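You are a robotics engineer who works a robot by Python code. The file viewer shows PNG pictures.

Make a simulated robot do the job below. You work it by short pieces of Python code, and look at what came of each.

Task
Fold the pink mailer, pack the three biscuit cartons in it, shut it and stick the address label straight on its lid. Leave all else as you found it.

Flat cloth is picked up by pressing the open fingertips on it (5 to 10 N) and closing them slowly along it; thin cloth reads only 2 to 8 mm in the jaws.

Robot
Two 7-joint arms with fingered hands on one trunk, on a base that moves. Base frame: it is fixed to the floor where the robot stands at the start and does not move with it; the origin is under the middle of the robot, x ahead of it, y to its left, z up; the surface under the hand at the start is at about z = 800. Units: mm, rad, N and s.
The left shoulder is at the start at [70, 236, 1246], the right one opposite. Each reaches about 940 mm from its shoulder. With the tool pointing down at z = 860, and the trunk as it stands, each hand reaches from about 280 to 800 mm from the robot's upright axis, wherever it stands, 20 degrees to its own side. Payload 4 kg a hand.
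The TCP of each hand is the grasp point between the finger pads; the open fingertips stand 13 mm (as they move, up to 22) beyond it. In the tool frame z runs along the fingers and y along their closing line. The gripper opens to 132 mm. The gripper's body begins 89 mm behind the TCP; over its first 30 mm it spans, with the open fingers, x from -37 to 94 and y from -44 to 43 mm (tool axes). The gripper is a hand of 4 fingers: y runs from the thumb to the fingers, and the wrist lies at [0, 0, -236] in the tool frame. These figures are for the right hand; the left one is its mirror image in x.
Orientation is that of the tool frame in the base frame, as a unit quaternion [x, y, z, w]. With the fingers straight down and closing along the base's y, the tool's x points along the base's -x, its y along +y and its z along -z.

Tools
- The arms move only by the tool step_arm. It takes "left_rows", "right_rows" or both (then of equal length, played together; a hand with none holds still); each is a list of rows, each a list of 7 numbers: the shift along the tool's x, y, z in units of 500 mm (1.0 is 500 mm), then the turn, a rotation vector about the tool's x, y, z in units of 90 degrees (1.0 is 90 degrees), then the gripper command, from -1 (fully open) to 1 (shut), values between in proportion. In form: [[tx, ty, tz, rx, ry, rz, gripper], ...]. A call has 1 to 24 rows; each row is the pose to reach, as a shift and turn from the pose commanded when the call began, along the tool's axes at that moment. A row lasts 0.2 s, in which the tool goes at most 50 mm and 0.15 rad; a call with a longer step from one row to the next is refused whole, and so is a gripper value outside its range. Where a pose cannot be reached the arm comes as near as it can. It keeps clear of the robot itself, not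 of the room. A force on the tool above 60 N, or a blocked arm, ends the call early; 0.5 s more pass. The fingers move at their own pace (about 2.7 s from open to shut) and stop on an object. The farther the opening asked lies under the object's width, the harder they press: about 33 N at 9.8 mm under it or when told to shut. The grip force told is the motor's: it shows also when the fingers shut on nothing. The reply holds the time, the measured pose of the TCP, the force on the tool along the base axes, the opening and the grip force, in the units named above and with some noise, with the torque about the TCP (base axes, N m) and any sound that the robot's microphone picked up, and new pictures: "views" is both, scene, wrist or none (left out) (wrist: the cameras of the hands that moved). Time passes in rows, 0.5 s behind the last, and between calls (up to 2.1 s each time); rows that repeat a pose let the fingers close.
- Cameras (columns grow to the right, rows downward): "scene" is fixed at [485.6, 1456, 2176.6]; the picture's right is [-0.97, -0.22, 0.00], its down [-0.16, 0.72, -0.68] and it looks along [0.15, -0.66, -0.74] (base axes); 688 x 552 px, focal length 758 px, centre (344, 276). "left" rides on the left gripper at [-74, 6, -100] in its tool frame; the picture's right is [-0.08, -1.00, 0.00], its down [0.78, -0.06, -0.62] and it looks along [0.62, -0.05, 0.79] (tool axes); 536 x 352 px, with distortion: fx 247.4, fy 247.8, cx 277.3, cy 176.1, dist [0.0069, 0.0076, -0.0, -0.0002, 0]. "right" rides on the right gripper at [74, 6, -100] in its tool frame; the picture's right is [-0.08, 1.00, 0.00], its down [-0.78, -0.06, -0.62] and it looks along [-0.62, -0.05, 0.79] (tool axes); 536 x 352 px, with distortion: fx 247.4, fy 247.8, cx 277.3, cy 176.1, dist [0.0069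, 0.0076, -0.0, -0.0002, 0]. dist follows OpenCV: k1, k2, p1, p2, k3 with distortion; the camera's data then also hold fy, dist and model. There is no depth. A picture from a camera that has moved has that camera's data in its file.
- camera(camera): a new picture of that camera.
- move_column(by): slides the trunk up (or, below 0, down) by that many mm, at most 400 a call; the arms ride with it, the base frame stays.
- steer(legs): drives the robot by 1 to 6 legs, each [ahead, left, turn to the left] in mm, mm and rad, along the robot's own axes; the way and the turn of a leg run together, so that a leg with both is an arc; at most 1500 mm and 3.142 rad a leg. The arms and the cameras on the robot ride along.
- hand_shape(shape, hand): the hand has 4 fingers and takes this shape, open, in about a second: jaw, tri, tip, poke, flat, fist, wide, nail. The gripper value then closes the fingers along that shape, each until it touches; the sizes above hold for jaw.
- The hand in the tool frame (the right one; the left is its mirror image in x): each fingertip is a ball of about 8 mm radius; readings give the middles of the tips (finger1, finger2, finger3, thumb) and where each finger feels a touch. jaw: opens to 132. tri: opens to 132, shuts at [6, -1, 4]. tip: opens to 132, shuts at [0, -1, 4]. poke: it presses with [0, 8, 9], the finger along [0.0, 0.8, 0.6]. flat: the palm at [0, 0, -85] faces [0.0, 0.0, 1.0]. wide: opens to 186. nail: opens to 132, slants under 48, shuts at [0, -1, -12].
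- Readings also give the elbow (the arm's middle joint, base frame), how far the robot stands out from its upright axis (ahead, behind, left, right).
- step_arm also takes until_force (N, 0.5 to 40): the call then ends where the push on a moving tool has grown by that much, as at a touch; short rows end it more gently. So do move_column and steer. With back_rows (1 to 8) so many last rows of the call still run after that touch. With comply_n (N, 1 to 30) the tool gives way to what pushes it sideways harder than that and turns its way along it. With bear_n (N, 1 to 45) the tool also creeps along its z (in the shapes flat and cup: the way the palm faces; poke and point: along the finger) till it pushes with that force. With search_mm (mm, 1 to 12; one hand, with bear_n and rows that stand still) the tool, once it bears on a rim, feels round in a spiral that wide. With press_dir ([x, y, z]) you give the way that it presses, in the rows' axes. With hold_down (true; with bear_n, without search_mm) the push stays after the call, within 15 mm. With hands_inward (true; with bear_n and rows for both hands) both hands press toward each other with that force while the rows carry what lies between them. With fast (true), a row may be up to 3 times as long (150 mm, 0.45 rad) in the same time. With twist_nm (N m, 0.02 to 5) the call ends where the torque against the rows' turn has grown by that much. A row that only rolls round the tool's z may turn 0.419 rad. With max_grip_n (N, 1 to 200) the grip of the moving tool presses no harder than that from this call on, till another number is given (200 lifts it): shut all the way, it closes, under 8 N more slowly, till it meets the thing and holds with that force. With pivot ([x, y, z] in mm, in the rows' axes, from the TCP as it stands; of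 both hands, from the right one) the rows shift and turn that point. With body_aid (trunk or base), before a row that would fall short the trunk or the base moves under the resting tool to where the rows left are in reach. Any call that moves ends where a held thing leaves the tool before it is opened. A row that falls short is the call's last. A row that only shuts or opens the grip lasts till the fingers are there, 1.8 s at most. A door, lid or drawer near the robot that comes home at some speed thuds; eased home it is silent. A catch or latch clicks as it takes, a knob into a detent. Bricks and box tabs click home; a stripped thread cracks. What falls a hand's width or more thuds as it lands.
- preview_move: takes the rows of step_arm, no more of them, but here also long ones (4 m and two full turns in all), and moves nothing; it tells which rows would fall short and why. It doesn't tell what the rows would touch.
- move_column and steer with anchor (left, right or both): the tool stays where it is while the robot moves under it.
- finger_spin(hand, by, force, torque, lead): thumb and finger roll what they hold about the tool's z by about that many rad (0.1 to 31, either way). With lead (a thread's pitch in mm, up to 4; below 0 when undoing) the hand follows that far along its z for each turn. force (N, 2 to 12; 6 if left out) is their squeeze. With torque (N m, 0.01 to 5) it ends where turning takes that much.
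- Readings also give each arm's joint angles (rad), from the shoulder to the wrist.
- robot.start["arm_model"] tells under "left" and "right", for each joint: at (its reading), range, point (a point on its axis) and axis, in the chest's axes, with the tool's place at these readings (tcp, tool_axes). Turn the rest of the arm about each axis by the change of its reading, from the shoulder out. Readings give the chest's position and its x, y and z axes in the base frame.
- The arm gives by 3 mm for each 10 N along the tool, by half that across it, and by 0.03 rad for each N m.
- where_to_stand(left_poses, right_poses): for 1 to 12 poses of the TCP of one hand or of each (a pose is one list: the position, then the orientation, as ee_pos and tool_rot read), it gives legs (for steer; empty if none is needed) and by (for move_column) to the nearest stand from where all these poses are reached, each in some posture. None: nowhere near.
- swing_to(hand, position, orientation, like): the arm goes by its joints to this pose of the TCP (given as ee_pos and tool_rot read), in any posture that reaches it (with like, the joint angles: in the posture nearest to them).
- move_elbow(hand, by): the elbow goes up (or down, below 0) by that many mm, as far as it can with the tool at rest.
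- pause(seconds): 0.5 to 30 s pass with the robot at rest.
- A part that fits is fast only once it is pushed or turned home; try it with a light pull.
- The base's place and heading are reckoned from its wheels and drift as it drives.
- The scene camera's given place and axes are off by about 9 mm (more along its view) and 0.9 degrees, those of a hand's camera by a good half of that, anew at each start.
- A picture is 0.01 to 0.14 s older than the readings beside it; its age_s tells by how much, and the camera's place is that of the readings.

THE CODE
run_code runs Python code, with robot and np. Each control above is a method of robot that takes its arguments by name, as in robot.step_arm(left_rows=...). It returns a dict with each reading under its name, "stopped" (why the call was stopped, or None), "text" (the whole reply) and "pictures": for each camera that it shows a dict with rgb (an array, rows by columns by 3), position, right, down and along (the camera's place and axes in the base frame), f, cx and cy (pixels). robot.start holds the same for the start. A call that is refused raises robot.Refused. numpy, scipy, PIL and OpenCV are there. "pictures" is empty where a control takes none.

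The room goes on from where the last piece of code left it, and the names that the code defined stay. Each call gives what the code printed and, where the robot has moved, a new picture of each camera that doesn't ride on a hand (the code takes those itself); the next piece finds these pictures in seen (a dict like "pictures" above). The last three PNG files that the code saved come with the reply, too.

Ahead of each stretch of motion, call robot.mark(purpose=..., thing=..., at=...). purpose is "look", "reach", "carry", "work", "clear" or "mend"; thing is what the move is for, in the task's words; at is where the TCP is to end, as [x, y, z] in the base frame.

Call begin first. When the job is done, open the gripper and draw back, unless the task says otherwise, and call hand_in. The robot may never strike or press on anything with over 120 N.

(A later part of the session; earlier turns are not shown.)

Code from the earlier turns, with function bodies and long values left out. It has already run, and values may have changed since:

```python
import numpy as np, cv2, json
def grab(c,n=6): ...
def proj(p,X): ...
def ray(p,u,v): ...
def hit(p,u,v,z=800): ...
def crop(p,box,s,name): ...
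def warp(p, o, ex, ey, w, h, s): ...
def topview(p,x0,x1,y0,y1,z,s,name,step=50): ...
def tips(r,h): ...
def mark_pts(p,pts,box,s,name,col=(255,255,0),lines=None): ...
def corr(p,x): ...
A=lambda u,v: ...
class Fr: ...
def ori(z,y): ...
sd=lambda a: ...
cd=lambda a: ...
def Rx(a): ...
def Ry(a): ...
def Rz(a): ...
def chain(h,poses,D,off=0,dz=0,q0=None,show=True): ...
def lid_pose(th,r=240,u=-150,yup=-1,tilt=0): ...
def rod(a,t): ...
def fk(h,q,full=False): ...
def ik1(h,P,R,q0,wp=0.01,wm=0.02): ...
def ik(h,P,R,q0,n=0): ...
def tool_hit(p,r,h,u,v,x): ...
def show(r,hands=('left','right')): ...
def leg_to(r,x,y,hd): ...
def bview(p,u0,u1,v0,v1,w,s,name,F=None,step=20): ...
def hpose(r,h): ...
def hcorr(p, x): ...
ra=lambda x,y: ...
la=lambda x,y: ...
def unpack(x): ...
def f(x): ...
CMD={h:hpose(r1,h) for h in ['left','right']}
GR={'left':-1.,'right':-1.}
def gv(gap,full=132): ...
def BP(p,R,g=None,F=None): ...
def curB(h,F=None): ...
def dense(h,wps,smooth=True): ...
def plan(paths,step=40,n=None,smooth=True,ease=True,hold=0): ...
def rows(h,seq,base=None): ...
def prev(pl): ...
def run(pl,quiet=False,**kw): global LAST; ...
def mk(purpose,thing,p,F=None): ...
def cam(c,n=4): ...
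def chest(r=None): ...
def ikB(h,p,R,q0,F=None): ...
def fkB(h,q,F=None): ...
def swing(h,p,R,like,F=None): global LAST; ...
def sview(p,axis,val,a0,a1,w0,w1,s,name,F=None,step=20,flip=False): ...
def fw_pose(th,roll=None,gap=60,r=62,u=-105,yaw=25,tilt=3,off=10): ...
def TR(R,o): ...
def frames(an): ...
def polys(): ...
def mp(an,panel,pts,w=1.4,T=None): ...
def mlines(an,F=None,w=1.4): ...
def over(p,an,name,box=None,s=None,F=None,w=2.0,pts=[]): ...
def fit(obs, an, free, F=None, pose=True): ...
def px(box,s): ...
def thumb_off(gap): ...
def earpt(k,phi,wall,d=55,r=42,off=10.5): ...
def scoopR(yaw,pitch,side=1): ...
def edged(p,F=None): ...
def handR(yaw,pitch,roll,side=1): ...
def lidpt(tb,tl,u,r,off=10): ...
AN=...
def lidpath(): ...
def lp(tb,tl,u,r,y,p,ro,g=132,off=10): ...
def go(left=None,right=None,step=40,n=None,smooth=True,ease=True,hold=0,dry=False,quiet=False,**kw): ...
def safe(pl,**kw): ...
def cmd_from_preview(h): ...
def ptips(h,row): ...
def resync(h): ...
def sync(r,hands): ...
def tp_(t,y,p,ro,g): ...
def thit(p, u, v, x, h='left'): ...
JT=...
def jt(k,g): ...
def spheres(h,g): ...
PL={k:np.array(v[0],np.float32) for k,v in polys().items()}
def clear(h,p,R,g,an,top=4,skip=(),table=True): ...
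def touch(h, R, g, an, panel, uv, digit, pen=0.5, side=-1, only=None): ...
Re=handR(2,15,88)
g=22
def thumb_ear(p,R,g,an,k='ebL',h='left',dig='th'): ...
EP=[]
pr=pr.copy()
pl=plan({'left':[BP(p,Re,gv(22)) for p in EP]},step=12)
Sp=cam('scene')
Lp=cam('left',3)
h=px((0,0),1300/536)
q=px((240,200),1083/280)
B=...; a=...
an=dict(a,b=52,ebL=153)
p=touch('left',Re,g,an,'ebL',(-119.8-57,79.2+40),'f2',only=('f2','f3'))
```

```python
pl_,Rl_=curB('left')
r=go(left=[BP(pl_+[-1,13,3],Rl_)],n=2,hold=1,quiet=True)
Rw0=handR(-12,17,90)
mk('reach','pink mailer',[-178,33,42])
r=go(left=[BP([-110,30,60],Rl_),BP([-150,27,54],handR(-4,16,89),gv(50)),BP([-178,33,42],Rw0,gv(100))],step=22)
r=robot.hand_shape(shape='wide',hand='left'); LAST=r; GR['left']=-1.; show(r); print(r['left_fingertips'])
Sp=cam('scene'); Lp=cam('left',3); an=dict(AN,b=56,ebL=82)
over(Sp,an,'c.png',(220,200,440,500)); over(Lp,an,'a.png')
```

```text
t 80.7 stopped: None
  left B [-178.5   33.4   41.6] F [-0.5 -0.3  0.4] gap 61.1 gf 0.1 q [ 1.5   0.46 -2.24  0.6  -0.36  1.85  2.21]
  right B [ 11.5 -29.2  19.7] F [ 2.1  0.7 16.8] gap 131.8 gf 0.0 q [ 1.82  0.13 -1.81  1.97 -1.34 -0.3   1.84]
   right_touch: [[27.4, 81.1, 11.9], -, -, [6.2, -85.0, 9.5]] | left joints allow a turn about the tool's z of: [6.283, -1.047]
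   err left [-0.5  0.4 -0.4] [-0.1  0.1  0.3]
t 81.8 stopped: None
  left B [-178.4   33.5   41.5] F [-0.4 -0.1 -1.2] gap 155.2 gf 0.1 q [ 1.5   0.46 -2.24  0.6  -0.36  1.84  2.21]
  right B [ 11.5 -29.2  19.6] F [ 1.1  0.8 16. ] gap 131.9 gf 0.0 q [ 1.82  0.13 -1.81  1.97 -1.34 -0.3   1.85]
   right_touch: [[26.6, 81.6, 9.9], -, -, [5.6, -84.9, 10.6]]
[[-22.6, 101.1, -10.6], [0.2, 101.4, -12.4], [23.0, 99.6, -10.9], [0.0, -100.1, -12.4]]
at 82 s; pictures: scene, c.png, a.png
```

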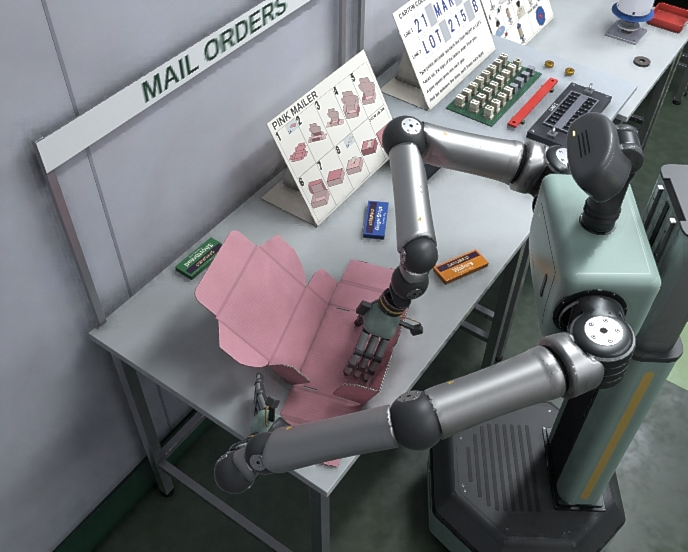

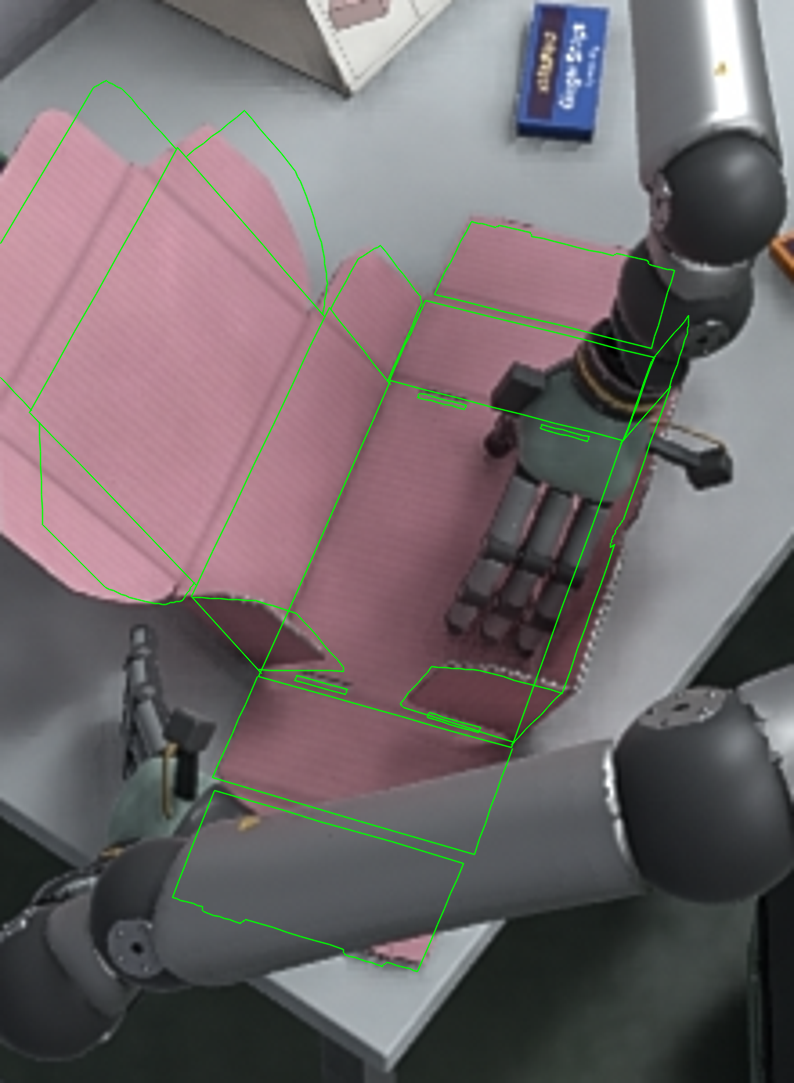

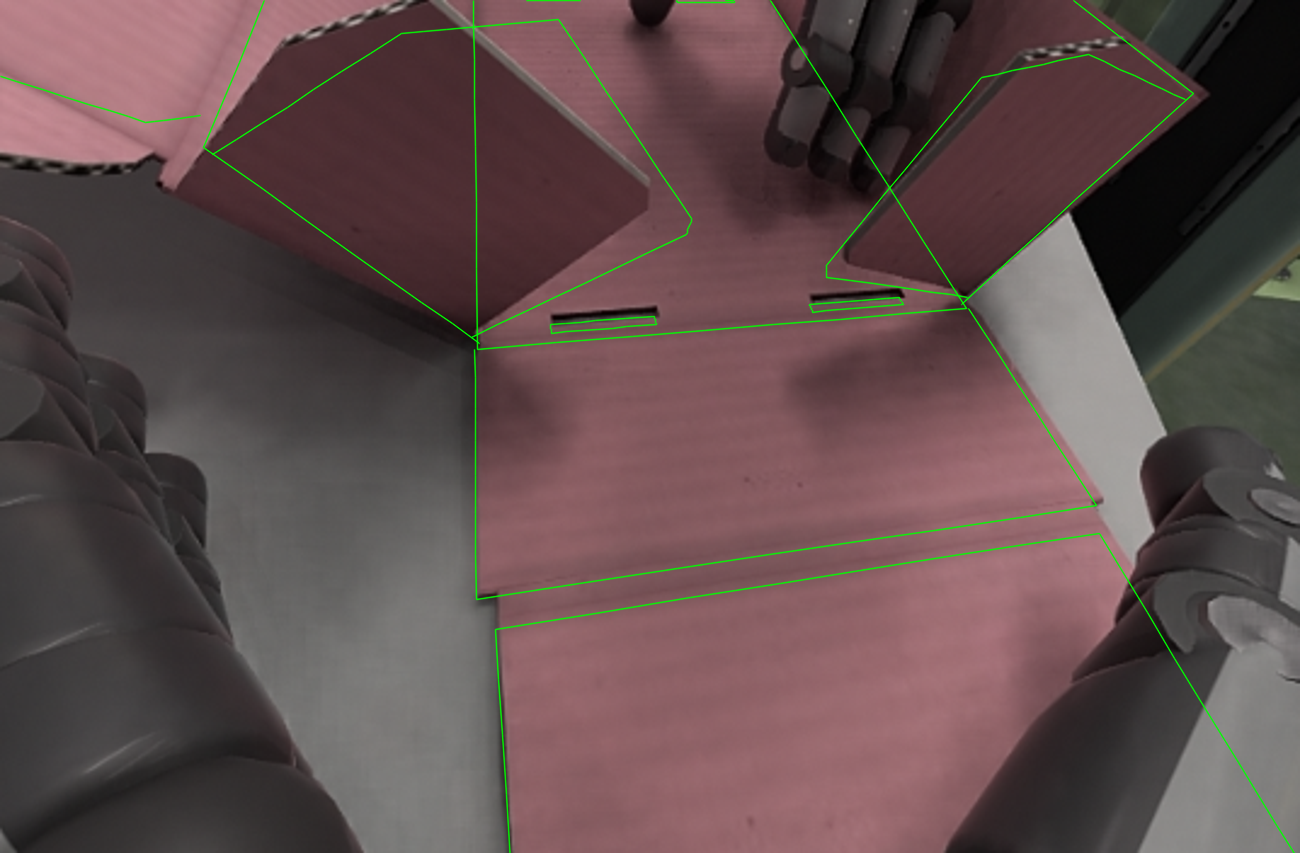

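```python
h=px((0,0),1300/536); q=px((220,200),1083/300)
B,a=fit([(Lp,'base',(-116.4,57.8),h(552,319)),(Lp,'base',(-116.4,25.8),h(657,311)),(Lp,'base',(-116.4,-25.8),h(811,298)),(Lp,'base',(-116.4,-57.8),h(902,293)),(Lp,'oL',(-198.5,80),h(478,597)),(Lp,'oL',(-198.5,-80),h(1101,499)),
(Lp,'b',(-119.8,152.8),h(164,186)),(Lp,'ebL',(-169.8,147.8),h(287,42)),(Lp,'ebL',(-194.3,86),h(648,184)),(Lp,'f',(-119.8,-152.8),h(1207,92)),(Lp,'efL',(-194.3,-136),h(1026,57)),(Sp,'iR',(276.9,72.8),q(470,217)),(Sp,'wR',(177.3,277.7),q(207,124)),(Sp,'ebR',(194.3,136),q(371,247))],dict(AN,b=50,ebL=88,efL=87,f=64),['ebL','b','lid','f','efL'])
AN=a
JT['ftip'][-1]=(101,-11.5); JT['ttip'][-1]=(-100.5,-12.5)
for nm,(x,y),xx in [('ttip',(1195,482),0),('tdip',(1278,503),-10),('tpip',(1262,635),-11)]: print(nm,thit(None,*h(x,y),xx))
```

```text
res [ 0.2  1.2 -0.5  1.2 -0.3  1.6 -1.   0.7  0.6 -1.2 -1.8  0.9  2.9  1.3
  0.6  1.  -0.5 -0.6 -3.   2.3  0.1 -0.1  0.7  0.4  0.2  0.3 -0.7  0. ]
shift [ 2.6 -0.7  0. ] turn 0.03 {'ebL': 78.6, 'b': 43.2, 'lid': 0.3, 'f': 62.5, 'efL': 76.3}
ttip [  0.  -98.7 -15.1]
tdip [-10.  -94.3 -30.7]
tpip [-11.  -70.7 -55.7]
at 82 s; pictures: none, as the robot has not moved
```

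```python
JT['ttip'][-1]=(-100.5,-12.5); JT['tdip'][-1]=(-93,-30); JT['tpip'][-1]=(-70,-55); JT['fdip'][-1]=(92,-30); JT['fpip'][-1]=(69,-55)
over(Lp,AN,'a.png')
def wpose(ftip,yaw,pitch=16,roll=90,g=186):
    R=handR(yaw,pitch,roll); return np.array(ftip,float)-R@np.r_[0,jt('ftip',g)],R
WP=[([-158,154,38],-11,43),([-135,162,38],-11,43),([-114,160,38],-11,44),([-114,138,38],-11,54),([-114,112,38],-11,70),([-113,92,38],-10,88),([-112,90,38],-4,90),([-111,90,38],0,90)]
q_=LAST['left_joint angles']
for ft,yaw,b in WP:
    p,R=wpose(ft,yaw); q_,e,er,pts=ikB('left',p,R,q_); print(p.round(),'thumb',(p+R@[0,-100.5,-12.5]).round(),round(e),q_[3].round(2),clear('left',p,R,186,dict(AN,b=b),4))
pl=go(left=[BP(*wpose(ft,yaw),-1) for ft,yaw,b in WP],step=16,dry=True)
```

```text
[-166.   53.   35.] thumb [-197.  -44.   38.] 0 0.41 [(7.2, 'table', 'box'), (9.8, 'wL', 'f1tip'), (14.5, 'iL', 'box'), (26.3, 'oL', 'thtip')]
[-143.   61.   35.] thumb [-174.  -36.   38.] 0 0.47 [(4.1, 'wL', 'f1mid'), (7.2, 'table', 'box'), (8.8, 'iL', 'box'), (12.4, 'lid', 'f1tip')]
[-122.   59.   35.] thumb [-153.  -38.   38.] 0 0.61 [(-5.7, 'wL', 'f1mid'), (1.7, 'lid', 'f1dist'), (7.2, 'iL', 'box'), (7.2, 'table', 'box')]
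[-122.   37.   35.] thumb [-153.  -60.   38.] 0 0.78 [(-3.4, 'wL', 'f1mid'), (0.9, 'lid', 'f1dist'), (2.4, 'b', 'f1dip'), (3.4, 'ebL', 'f1dip')]
[-122.   11.   35.] thumb [-153.  -86.   38.] 0 0.93 [(-3.5, 'b', 'f1dist'), (-3.0, 'ebL', 'f1dip'), (1.5, 'lid', 'f1dist'), (2.8, 'wL', 'f1dist')]
[-120.   -9.   35.] thumb [-149. -106.   38.] 0 1.05 [(-3.5, 'ebL', 'f1dip'), (-3.0, 'b', 'f1dist'), (4.4, 'iL', 'box'), (5.7, 'lid', 'f1dist')]
[-108.  -12.   35.] thumb [-127. -111.   38.] 0 1.18 [(-5.6, 'ebL', 'f1dip'), (-4.9, 'b', 'f1dip'), (2.9, 'f', 'thtip'), (3.1, 'efL', 'thtip')]
[-100.  -11.   35.] thumb [-112. -112.   38.] 0 1.27 [(-7.3, 'ebL', 'f1dip'), (-6.6, 'b', 'f1dip'), (-3.4, 'f', 'thdist'), (-2.3, 'efL', 'thdist')]
rows 14
PREVIEW every row is in reach
left fingertips at the last pose, as now bent (base frame): [[800.0, 535.0, 860.0], [800.0, 540.0, 838.0], [799.0, 546.0, 816.0], [599.0, 562.0, 839.0]]
at 82 s; pictures: scene, a.png
```

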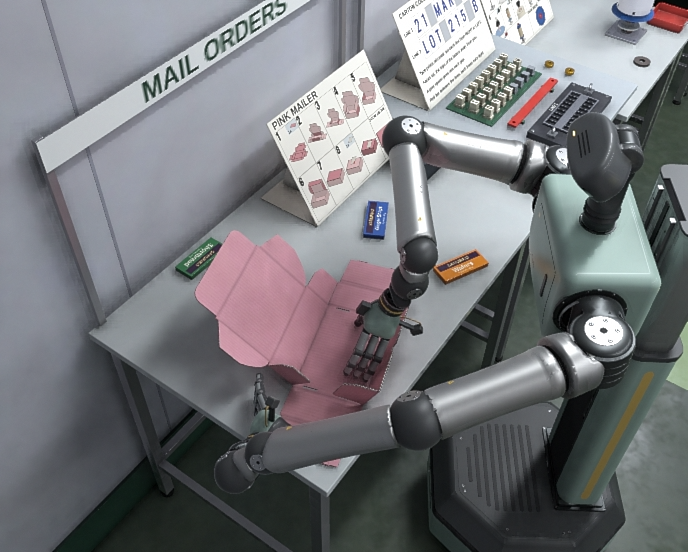

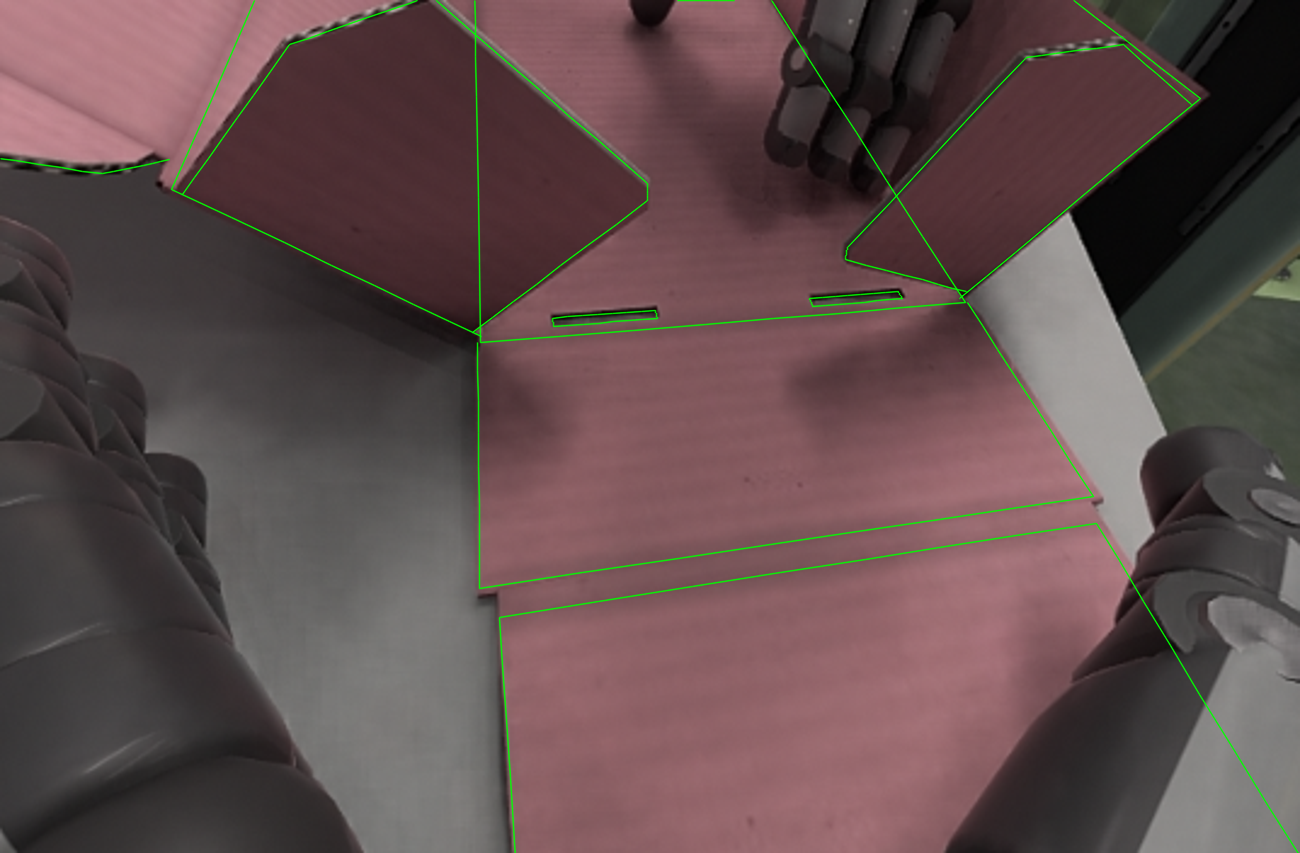

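```python
WP=[([-158,154,38],-11,90,43),([-135,163,38],-11,90,43),([-116,161,38],-11,90,45),([-115,138,38],-11,90,54),([-115,112,38],-11,89,70),([-116,95,38],-10,87,89),([-116,94.5,38],-5,87,90),([-117,95,38],0,87,90)]
for ft,yaw,ro,b in WP[-3:]:
    p,R=wpose(ft,yaw,roll=ro); print(p.round(),'thumb',(p+R@[0,-100.5,-12.5]).round(),clear('left',p,R,186,dict(AN,b=b),4))
Wl=[BP(*wpose(ft,yaw,roll=ro),-1) for ft,yaw,ro,b in WP]
mk('reach','pink mailer',B.inv(Wl[-1][0]))
r=go(left=Wl[:6],step=16)
Sp=cam('scene'); Lp=cam('left',3); an=dict(AN,b=89)
over(Sp,an,'c.png',(220,200,440,500)); over(Lp,an,'a.png')
```

```text
[-124.   -6.   30.] thumb [-155. -102.   28.] [(-0.6, 'iL', 'box'), (-0.1, 'b', 'f1dist'), (0.9, 'ebL', 'f1dip'), (2.2, 'table', 'box')]
[-115.   -7.   30.] thumb [-137. -106.   28.] [(-0.6, 'iL', 'box'), (0.0, 'ebL', 'f1dip'), (0.2, 'b', 'f1dist'), (2.2, 'table', 'box')]
[-107.   -6.   30.] thumb [-121. -106.   28.] [(-0.6, 'iL', 'box'), (-0.2, 'ebL', 'f1dip'), (0.4, 'b', 'f1dist'), (1.1, 'f', 'thtip')]
t 84.3 stopped: None
  left B [-123.4   -5.3   30. ] F [ 0.8  1.  -0.1] gap 185.4 gf 0.1 q [ 1.55  0.68 -2.12  1.11 -0.36  1.5   2.22]
  right B [  8.6 -28.9  20. ] F [-1.  -0.5 17.7] gap 131.7 gf 0.0 q [ 1.82  0.13 -1.81  1.97 -1.34 -0.3   1.85]
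   left_touch: [[-24.7, 89.1, -22.1], -, -, -] | right_touch: [[26.8, 79.6, 10.5], -, -, [5.0, -84.4, 9.6]] | left joints allow a turn about the tool's z of: [6.283, -1.92]
   err left [0.7 0.7 0.3] [ 0.2 -0.1 -0.2]
at 85 s; pictures: scene, c.png, a.png
```

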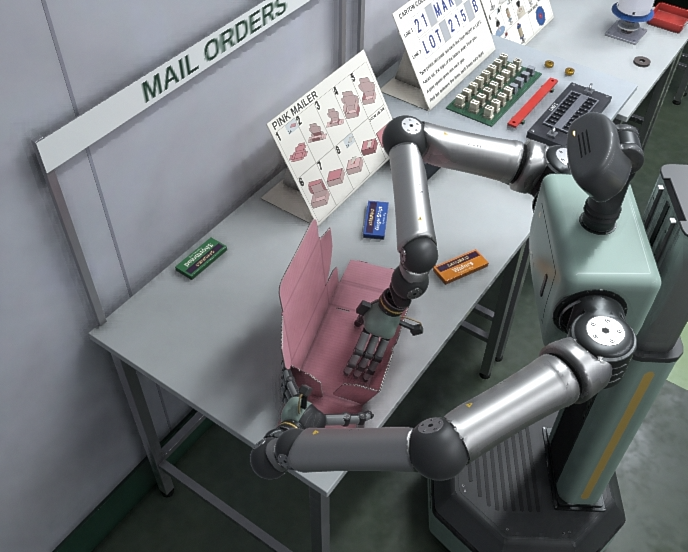

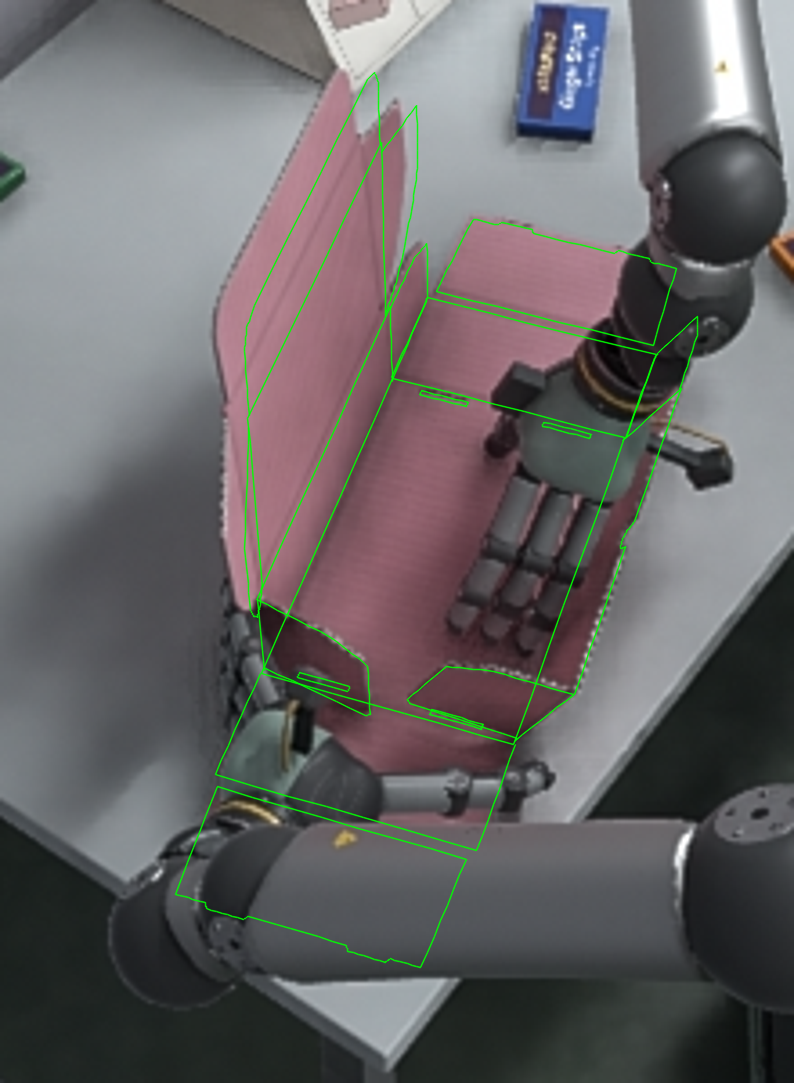

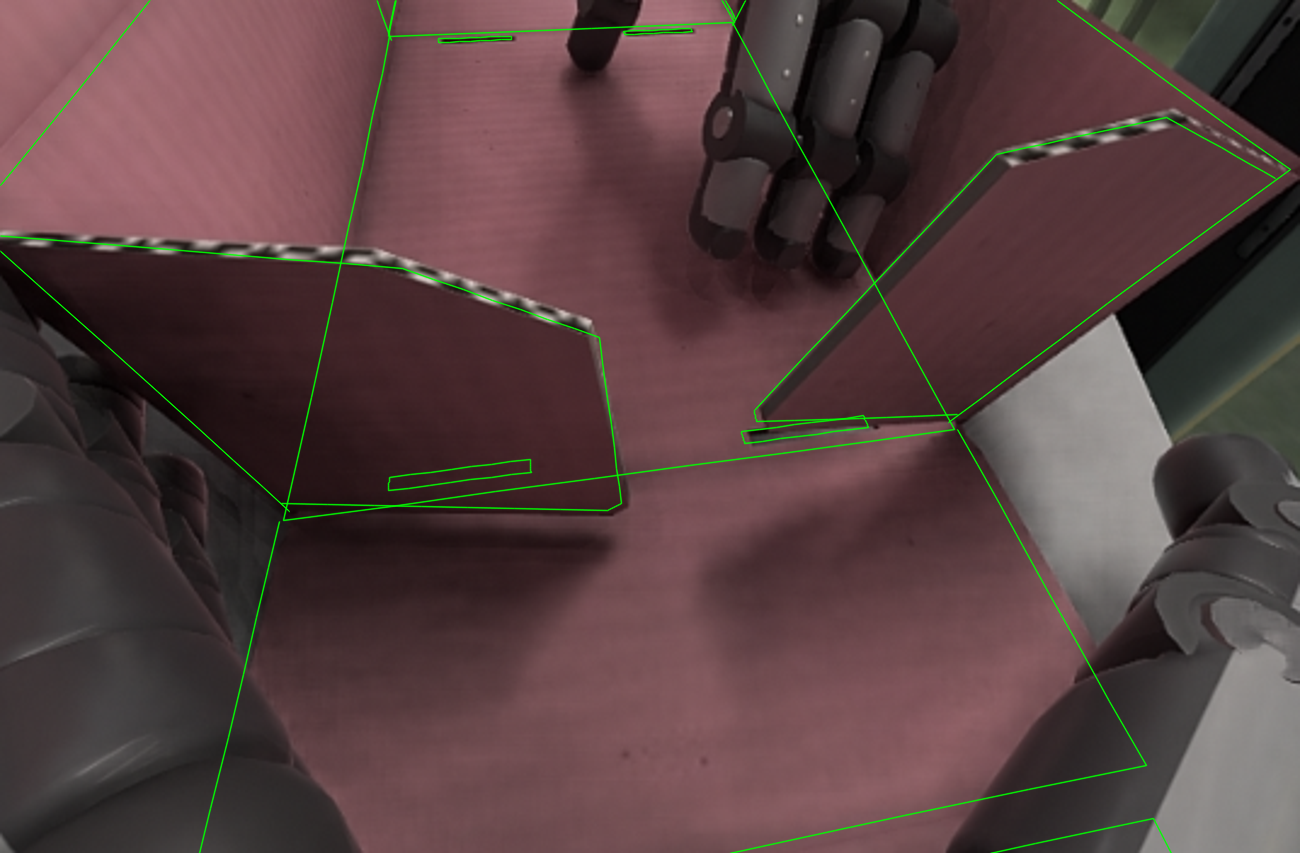

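```python
WP=[([-116,92.5,40],-5,86.5),([-116,92.5,41],0,86.5),([-116,93,41],2,86.5)]
Wl=[BP(*wpose(ft,yaw,pitch=17,roll=ro),-1) for ft,yaw,ro in WP]
r=go(left=Wl,step=16); print(B.inv(tips(r,'left')).round())
Sp=cam('scene'); Lp=cam('left',3); an=dict(AN,b=89)
over(Sp,an,'c.png',(220,200,440,500)); over(Lp,an,'a.png')
```

```text
t 86.3 stopped: None
  left B [-102.7   -6.5   33.2] F [-1.6  0.4 -1.2] gap 185.4 gf 0.1 q [ 1.47  0.87 -1.91  1.39 -0.39  1.16  2.32]
  right B [  8.6 -28.4  20.7] F [-0.7 -0.2 19.1] gap 131.8 gf 0.2 q [ 1.82  0.13 -1.81  1.97 -1.34 -0.3   1.85]
   left_touch: [[-23.5, 89.0, -24.2], -, -, -] | right_touch: [[28.5, 78.6, 10.8], -, -, [6.1, -83.5, 9.8]] | left joints allow a turn about the tool's z of: [6.109, -1.396]
   err left [0.5 0.9 1.5] [-0.  -0.   0.1]
[[-111.   96.   65.]
 [-116.   95.   42.]
 [-122.   94.   20.]
 [-116. -107.   33.]]
at 86 s; pictures: scene, c.png, a.png
```

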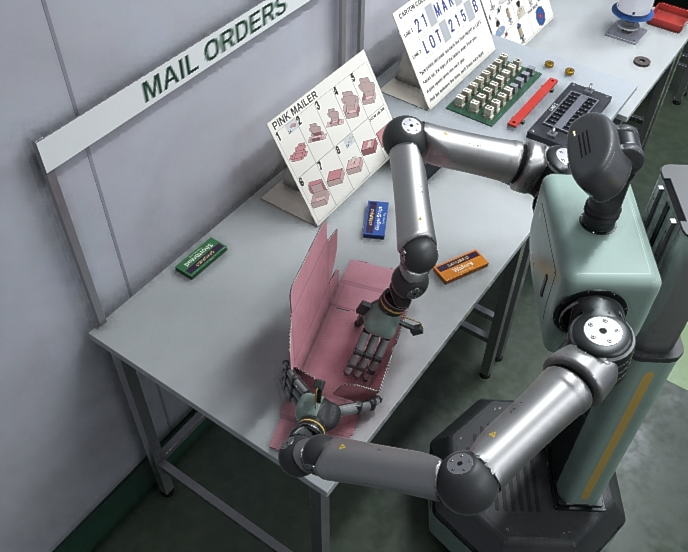

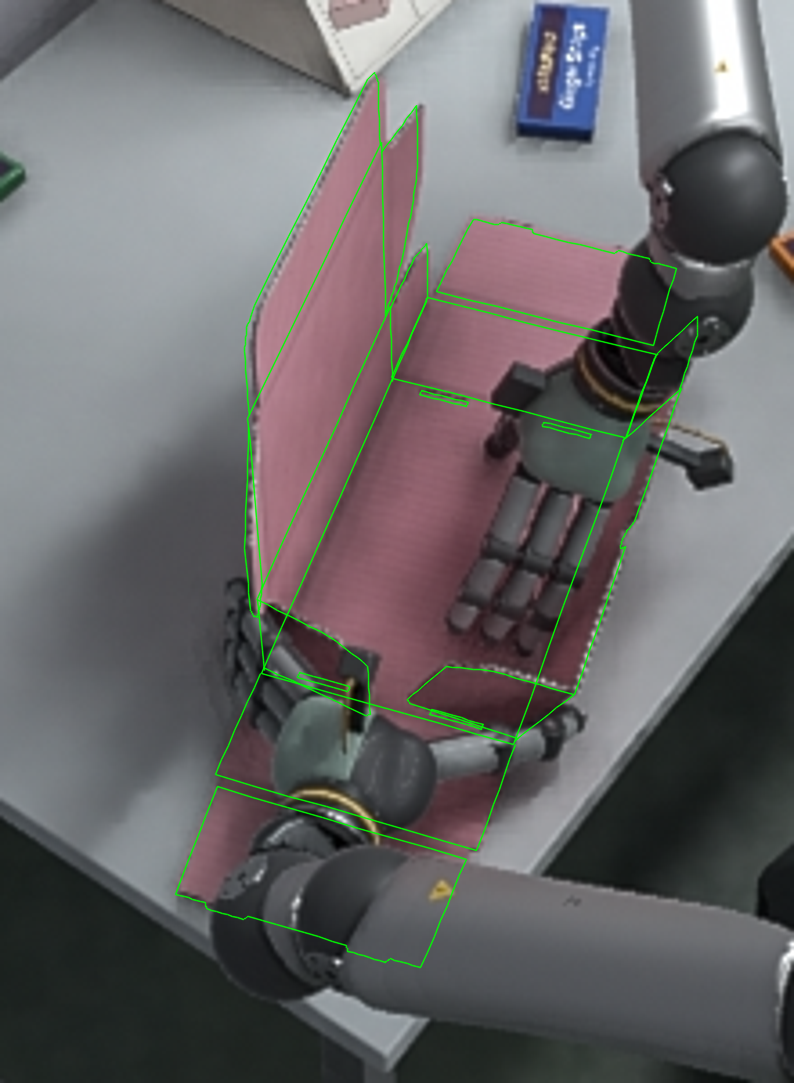

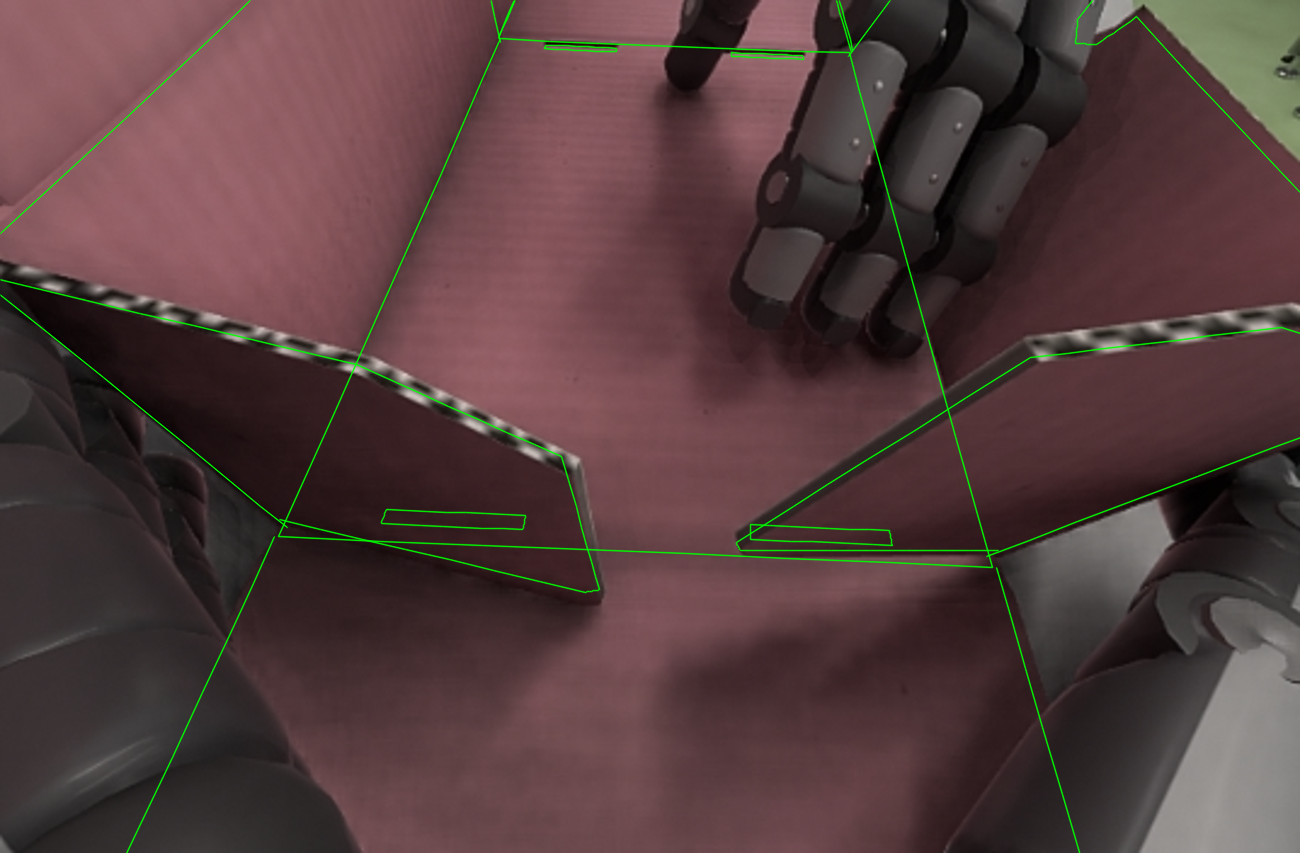

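```python
FULL={'left':186,'right':132}
pr,Rr=curB('right'); pl_,Rl_=curB('left'); print(pr,pl_)
RE=handR(0,17,90,side=-1); print(RE.round(2))
Rw=[BP(pr+[0,-4,22],Rr),BP(pr+[10,-6,95],Rx(-8)@Rr),BP([130,-20,150],ori([-.45,.1,-.88],[-.7,.7,0])),BP([225,-5,95],handR(0,30,88,side=-1))]
pl=plan({'right':Rw},step=44); n=len(pl['right'])
pg,Rg=np.array([-104,0.,36]),handR(0,17,90)
lp1=plan({'left':[BP(pl_+[0,2,0],Rl_,gv(178,186))]},n=3,ease=False)['left']
sv=CMD['left'],GR['left']; CMD['left']=lp1[-1][:2]; GR['left']=lp1[-1][2]
lp2=plan({'left':[BP(pg,Rg,gv(156,186))]},n=4,ease=False)['left']; CMD['left'],GR['left']=sv
lp3=[(lp2[-1][0],lp2[-1][1],1.0)]*(n-7)
pl['left']=lp1+lp2+lp3
for p,R,g in pl['right'][:9]: print(B.inv(p).round(),clear('right',B.inv(p),B.R.T@R,132,dict(AN,b=89,f=63),2))
print(n); prev(pl)
```

```text
[  9.66020522 -28.75797848  12.5       ] [-103.29255732   -7.42931011   31.74124352]
[[-0.29 -0.   -0.96]
 [-0.    1.    0.  ]
 [ 0.96  0.   -0.29]]
[ 10. -33.  33.] [(7.3, 'f', 'f1tip'), (12.7, 'base', 'f1tip')]
[ 13. -35.  75.] [(25.4, 'f', 'f1tip'), (53.8, 'base', 'thtip')]
[ 21. -35. 109.] [(46.0, 'f', 'f1tip'), (76.8, 'efL', 'f1tip')]
[ 29. -34. 118.] [(62.2, 'f', 'f1tip'), (80.8, 'tuck', 'box')]
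[ 39. -33. 126.] [(75.4, 'tuck', 'box'), (77.9, 'f', 'f1tip')]
[ 50. -31. 133.] [(70.9, 'tuck', 'box'), (72.7, 'lid', 'f3tip')]
[ 62. -29. 138.] [(63.1, 'lid', 'f3tip'), (67.2, 'tuck', 'box')]
[ 75. -28. 143.] [(53.8, 'lid', 'f3tip'), (66.9, 'efR', 'thtip')]
[ 89. -26. 146.] [(45.0, 'lid', 'f3tip'), (58.5, 'tuck', 'f3pip')]
20
PREVIEW every row is in reach
left fingertips at the last pose, as now bent (base frame): [[813.0, 538.0, 862.0], [811.0, 543.0, 839.0], [810.0, 549.0, 817.0], [610.0, 567.0, 841.0]]
right fingertips at the last pose, as now bent (base frame): [[744.0, 225.0, 915.0], [745.0, 213.0, 895.0], [745.0, 202.0, 875.0], [596.0, 224.0, 891.0]]
at 86 s; pictures: scene
```

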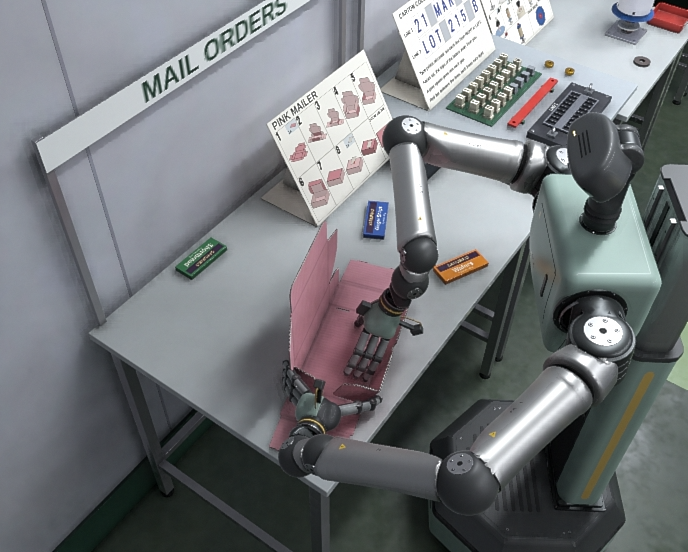

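```python
def check(h,seq,an,full=132,F=None,skip=()):
    F=F or B; out=[]
    for i,(p,R,g) in enumerate(seq):
        c=clear(h,F.inv(p),F.R.T@R,(1-g)/2*full,an,1,skip)[0]; out.append((i,)+c)
    return sorted(out,key=lambda x:x[1])
Rw=[BP(pr+[0,-4,22],Rr),BP(pr+[10,-8,95],Rx(-8)@Rr),BP([135,-40,150],ori([-.45,.1,-.88],[-.7,.7,0])),BP([215,-25,110],handR(0,34,85,side=-1)),BP([228,0,60],handR(0,20,90,side=-1))]
pl['right']=plan({'right':Rw},step=46)['right']; n=len(pl['right']); pl['left']=lp1+lp2+[lp3[0]]*(n-7)
c=check('right',pl['right'],dict(AN,b=90,f=75)); print(n,c[:4])
assert c[1][1]>12
mk('reach','pink mailer',[228,0,60])
r=safe(pl,max_grip_n=10); print(r['left_fingertips'])
Sp=cam('scene'); Lp=cam('left',3); Rq=cam('right',3); an=dict(AN,b=91,f=91)
over(Sp,an,'c.png',(220,160,480,500)); over(Lp,an,'a.png'); over(Rq,an,'b.png')
```

```text
20 [(0, -2.3, 'f', 'f1pip'), (1, 13.0, 'f', 'f1tip'), (19, 21.2, 'ebR', 'f2tip'), (18, 24.5, 'efR', 'thtip')]
t 91.1 stopped: stopped in row 20 (left hand): the held thing left the tool; the commanded pose is now the measured one
  left B [-103.2    0.6   35.7] F [-0.5  0.   0. ] gap 123.5 gf 9.6 q [ 1.49  0.83 -1.93  1.32 -0.42  1.23  2.34]
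  right B [231.3  -1.3  62. ] F [ 0.9 -0.9  1.5] gap 131.9 gf 0.0 q [ 1.43  1.49 -1.84  2.11 -0.23  0.56  2.62]
   left_touch: [[-27.1, 59.6, 8.1], -, -, -] | right_touch: [-, -, -, [-6.0, -82.4, 9.3]] | left joints allow a turn about the tool's z of: [6.283, -1.396] | right joints allow a turn about the tool's z of: [0.349, -5.585] | stopped in row 20 (left hand): the held thing left the tool; the commanded pose is now the measured one
   err right [ 3.1  0.6 -0.1] [-0.2  0.2  0.1]
   err left [ 1.   0.1 -0.3] [-0.   0.1  0.1]
[[-23.5, 64.8, 7.9], [0.5, 63.7, 7.8], [23.4, 65.8, 8.2], [-0.7, -60.4, 7.5]]
at 91 s; pictures: scene, c.png, a.png, b.png
```

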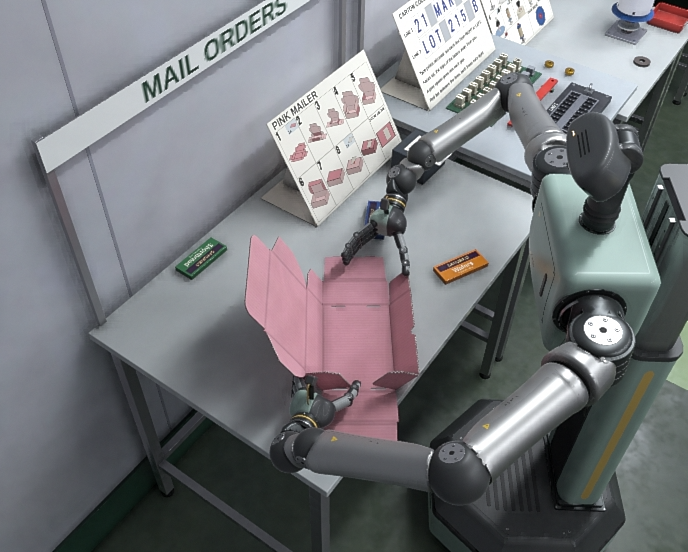

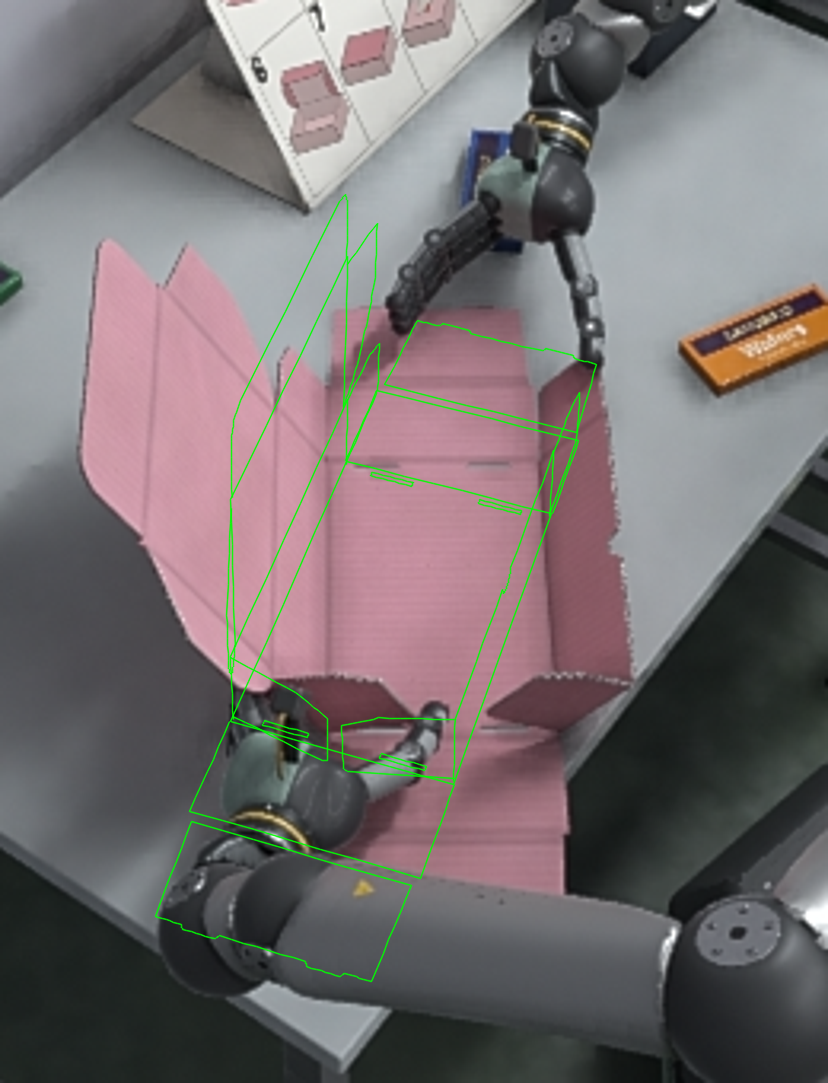

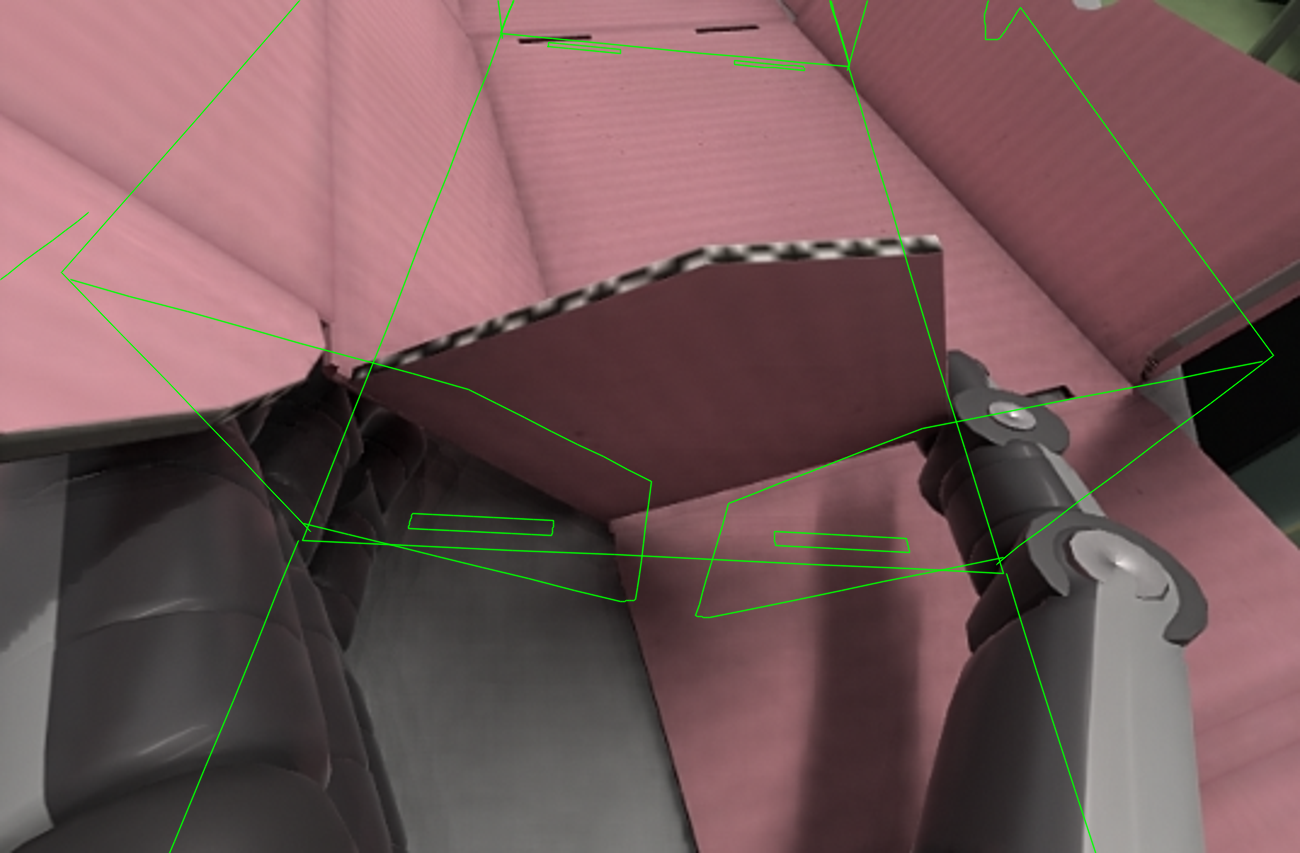

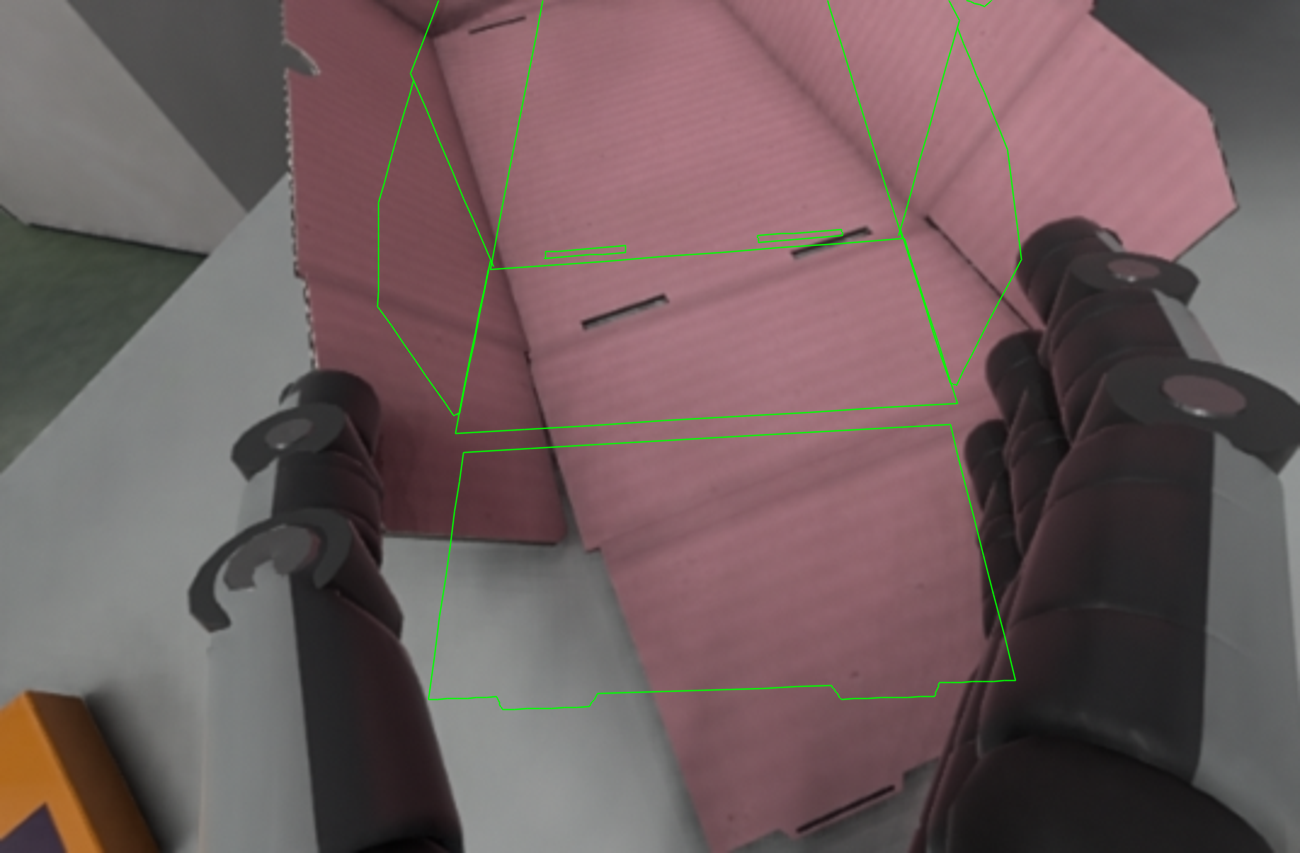

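```python
resync('left'); resync('right')
h=px((0,0),1300/536); q=px((220,160),1083/340)
G=Fr(B.P([25,-25,0]),B.ang+np.radians(18))
obs=[(Lp,'base',(116.4,57.8),h(519,41)),(Lp,'base',(116.4,25.8),h(591,38)),(Lp,'base',(116.4,-25.8),h(697,31)),(Lp,'base',(116.4,-57.8),h(758,27)),(Rq,'base',(116.4,-57.8),h(583,325)),(Rq,'base',(116.4,-25.8),h(667,298)),(Rq,'base',(116.4,25.8),h(792,255)),(Rq,'base',(116.4,57.8),h(871,231)),(Rq,'base',(-116.4,-57.8),h(470,32)),(Rq,'oR',(198.5,-80),h(586,550)),
(Sp,'iR',(276.9,72.8),q(334,309)),(Sp,'iR',(276.9,-72.8),q(521,308)),(Sp,'oL',(-198.5,-80),q(569,832)),(Sp,'f',(-119.8,-152.8),q(632,683)),(Sp,'wR',(177.3,277.7),q(186,243)),(Sp,'ebR',(194.3,136),q(287,348)),(Lp,'ebL',(-169.8,147.8),h(706,254)),(Lp,'ebL',(-194.3,136),h(938,243)),(Lp,'b',(-119.8,152.8),h(333,372)),(Sp,'efL',(-194.3,-84),q(488,713)),(Rq,'efR',(194.3,-84),h(562,540))]
Bprev=B; B,AN=fit(obs,dict(AN,b=62,f=58),['b','lid','f','ebL','efL','efR'],F=G); print(B.c,np.degrees(B.ang))
print({k:edged(p).tolist() for k,p in dict(baseFL=(-122,-79),baseFR=(122,-79),inFL=(-277,-73),inBL=(-277,73),inFR=(277,-73)).items()})
for hd in ['left','right']: p,R=curB(hd); print(hd,p.round(),B.inv(tips(LAST,hd)).round().tolist(),clear(hd,p,R,110 if hd=='left' else 132,AN))
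over(Sp,AN,'c.png',(220,160,480,500)); over(Lp,AN,'a.png')
```

```text
res [ 1.   0.2  0.5 -0.2  0.5  0.1  0.6  0.1  0.4 -0.3  0.1 -0.4  1.6 -0.1
  0.6 -0.5  1.3  0.  -0.1 -0.4  0.5  1.4 -0.3  1.5 -0.2  1.2  0.7  0.9
  0.5  1.3  1.1 -0.1 -0.7  1.2 -2.8  0.5  4.   0.  -1.1  0.2  0.5  0.7]
shift [0.8 1.9 0. ] turn 0.94 {'b': 60.9, 'lid': -0.5, 'f': 51.1, 'ebL': 77.6, 'efL': 77.5, 'efR': -3.7}
[672.93389647 415.68304812 800.        ] 13.198693661862974
{'baseFL': [-277.0, -19.0], 'baseFR': [-474.0, -162.0], 'inFL': [-149.0, 67.0], 'inBL': [-63.0, -51.0], 'inFR': [-595.0, -258.0]}
left [-115.   64.   36.] [[-79.0, 120.0, 56.0], [-86.0, 122.0, 33.0], [-91.0, 126.0, 11.0], [-126.0, 4.0, 34.0]] [(-1.0, 'b', 'f1tip'), (1.0, 'lid', 'f1tip'), (3.3, 'wL', 'f1mid'), (4.3, 'table', 'f3tip')]
right [199. -46.  62.] [[213.0, 27.0, 81.0], [221.0, 25.0, 59.0], [228.0, 22.0, 37.0], [174.0, -118.0, 61.0]] [(1.2, 'efR', 'thtip'), (27.2, 'iR', 'f3tip'), (30.0, 'table', 'f3tip'), (37.5, 'oR', 'f3tip')]
at 91 s; pictures: scene, c.png, a.png
```

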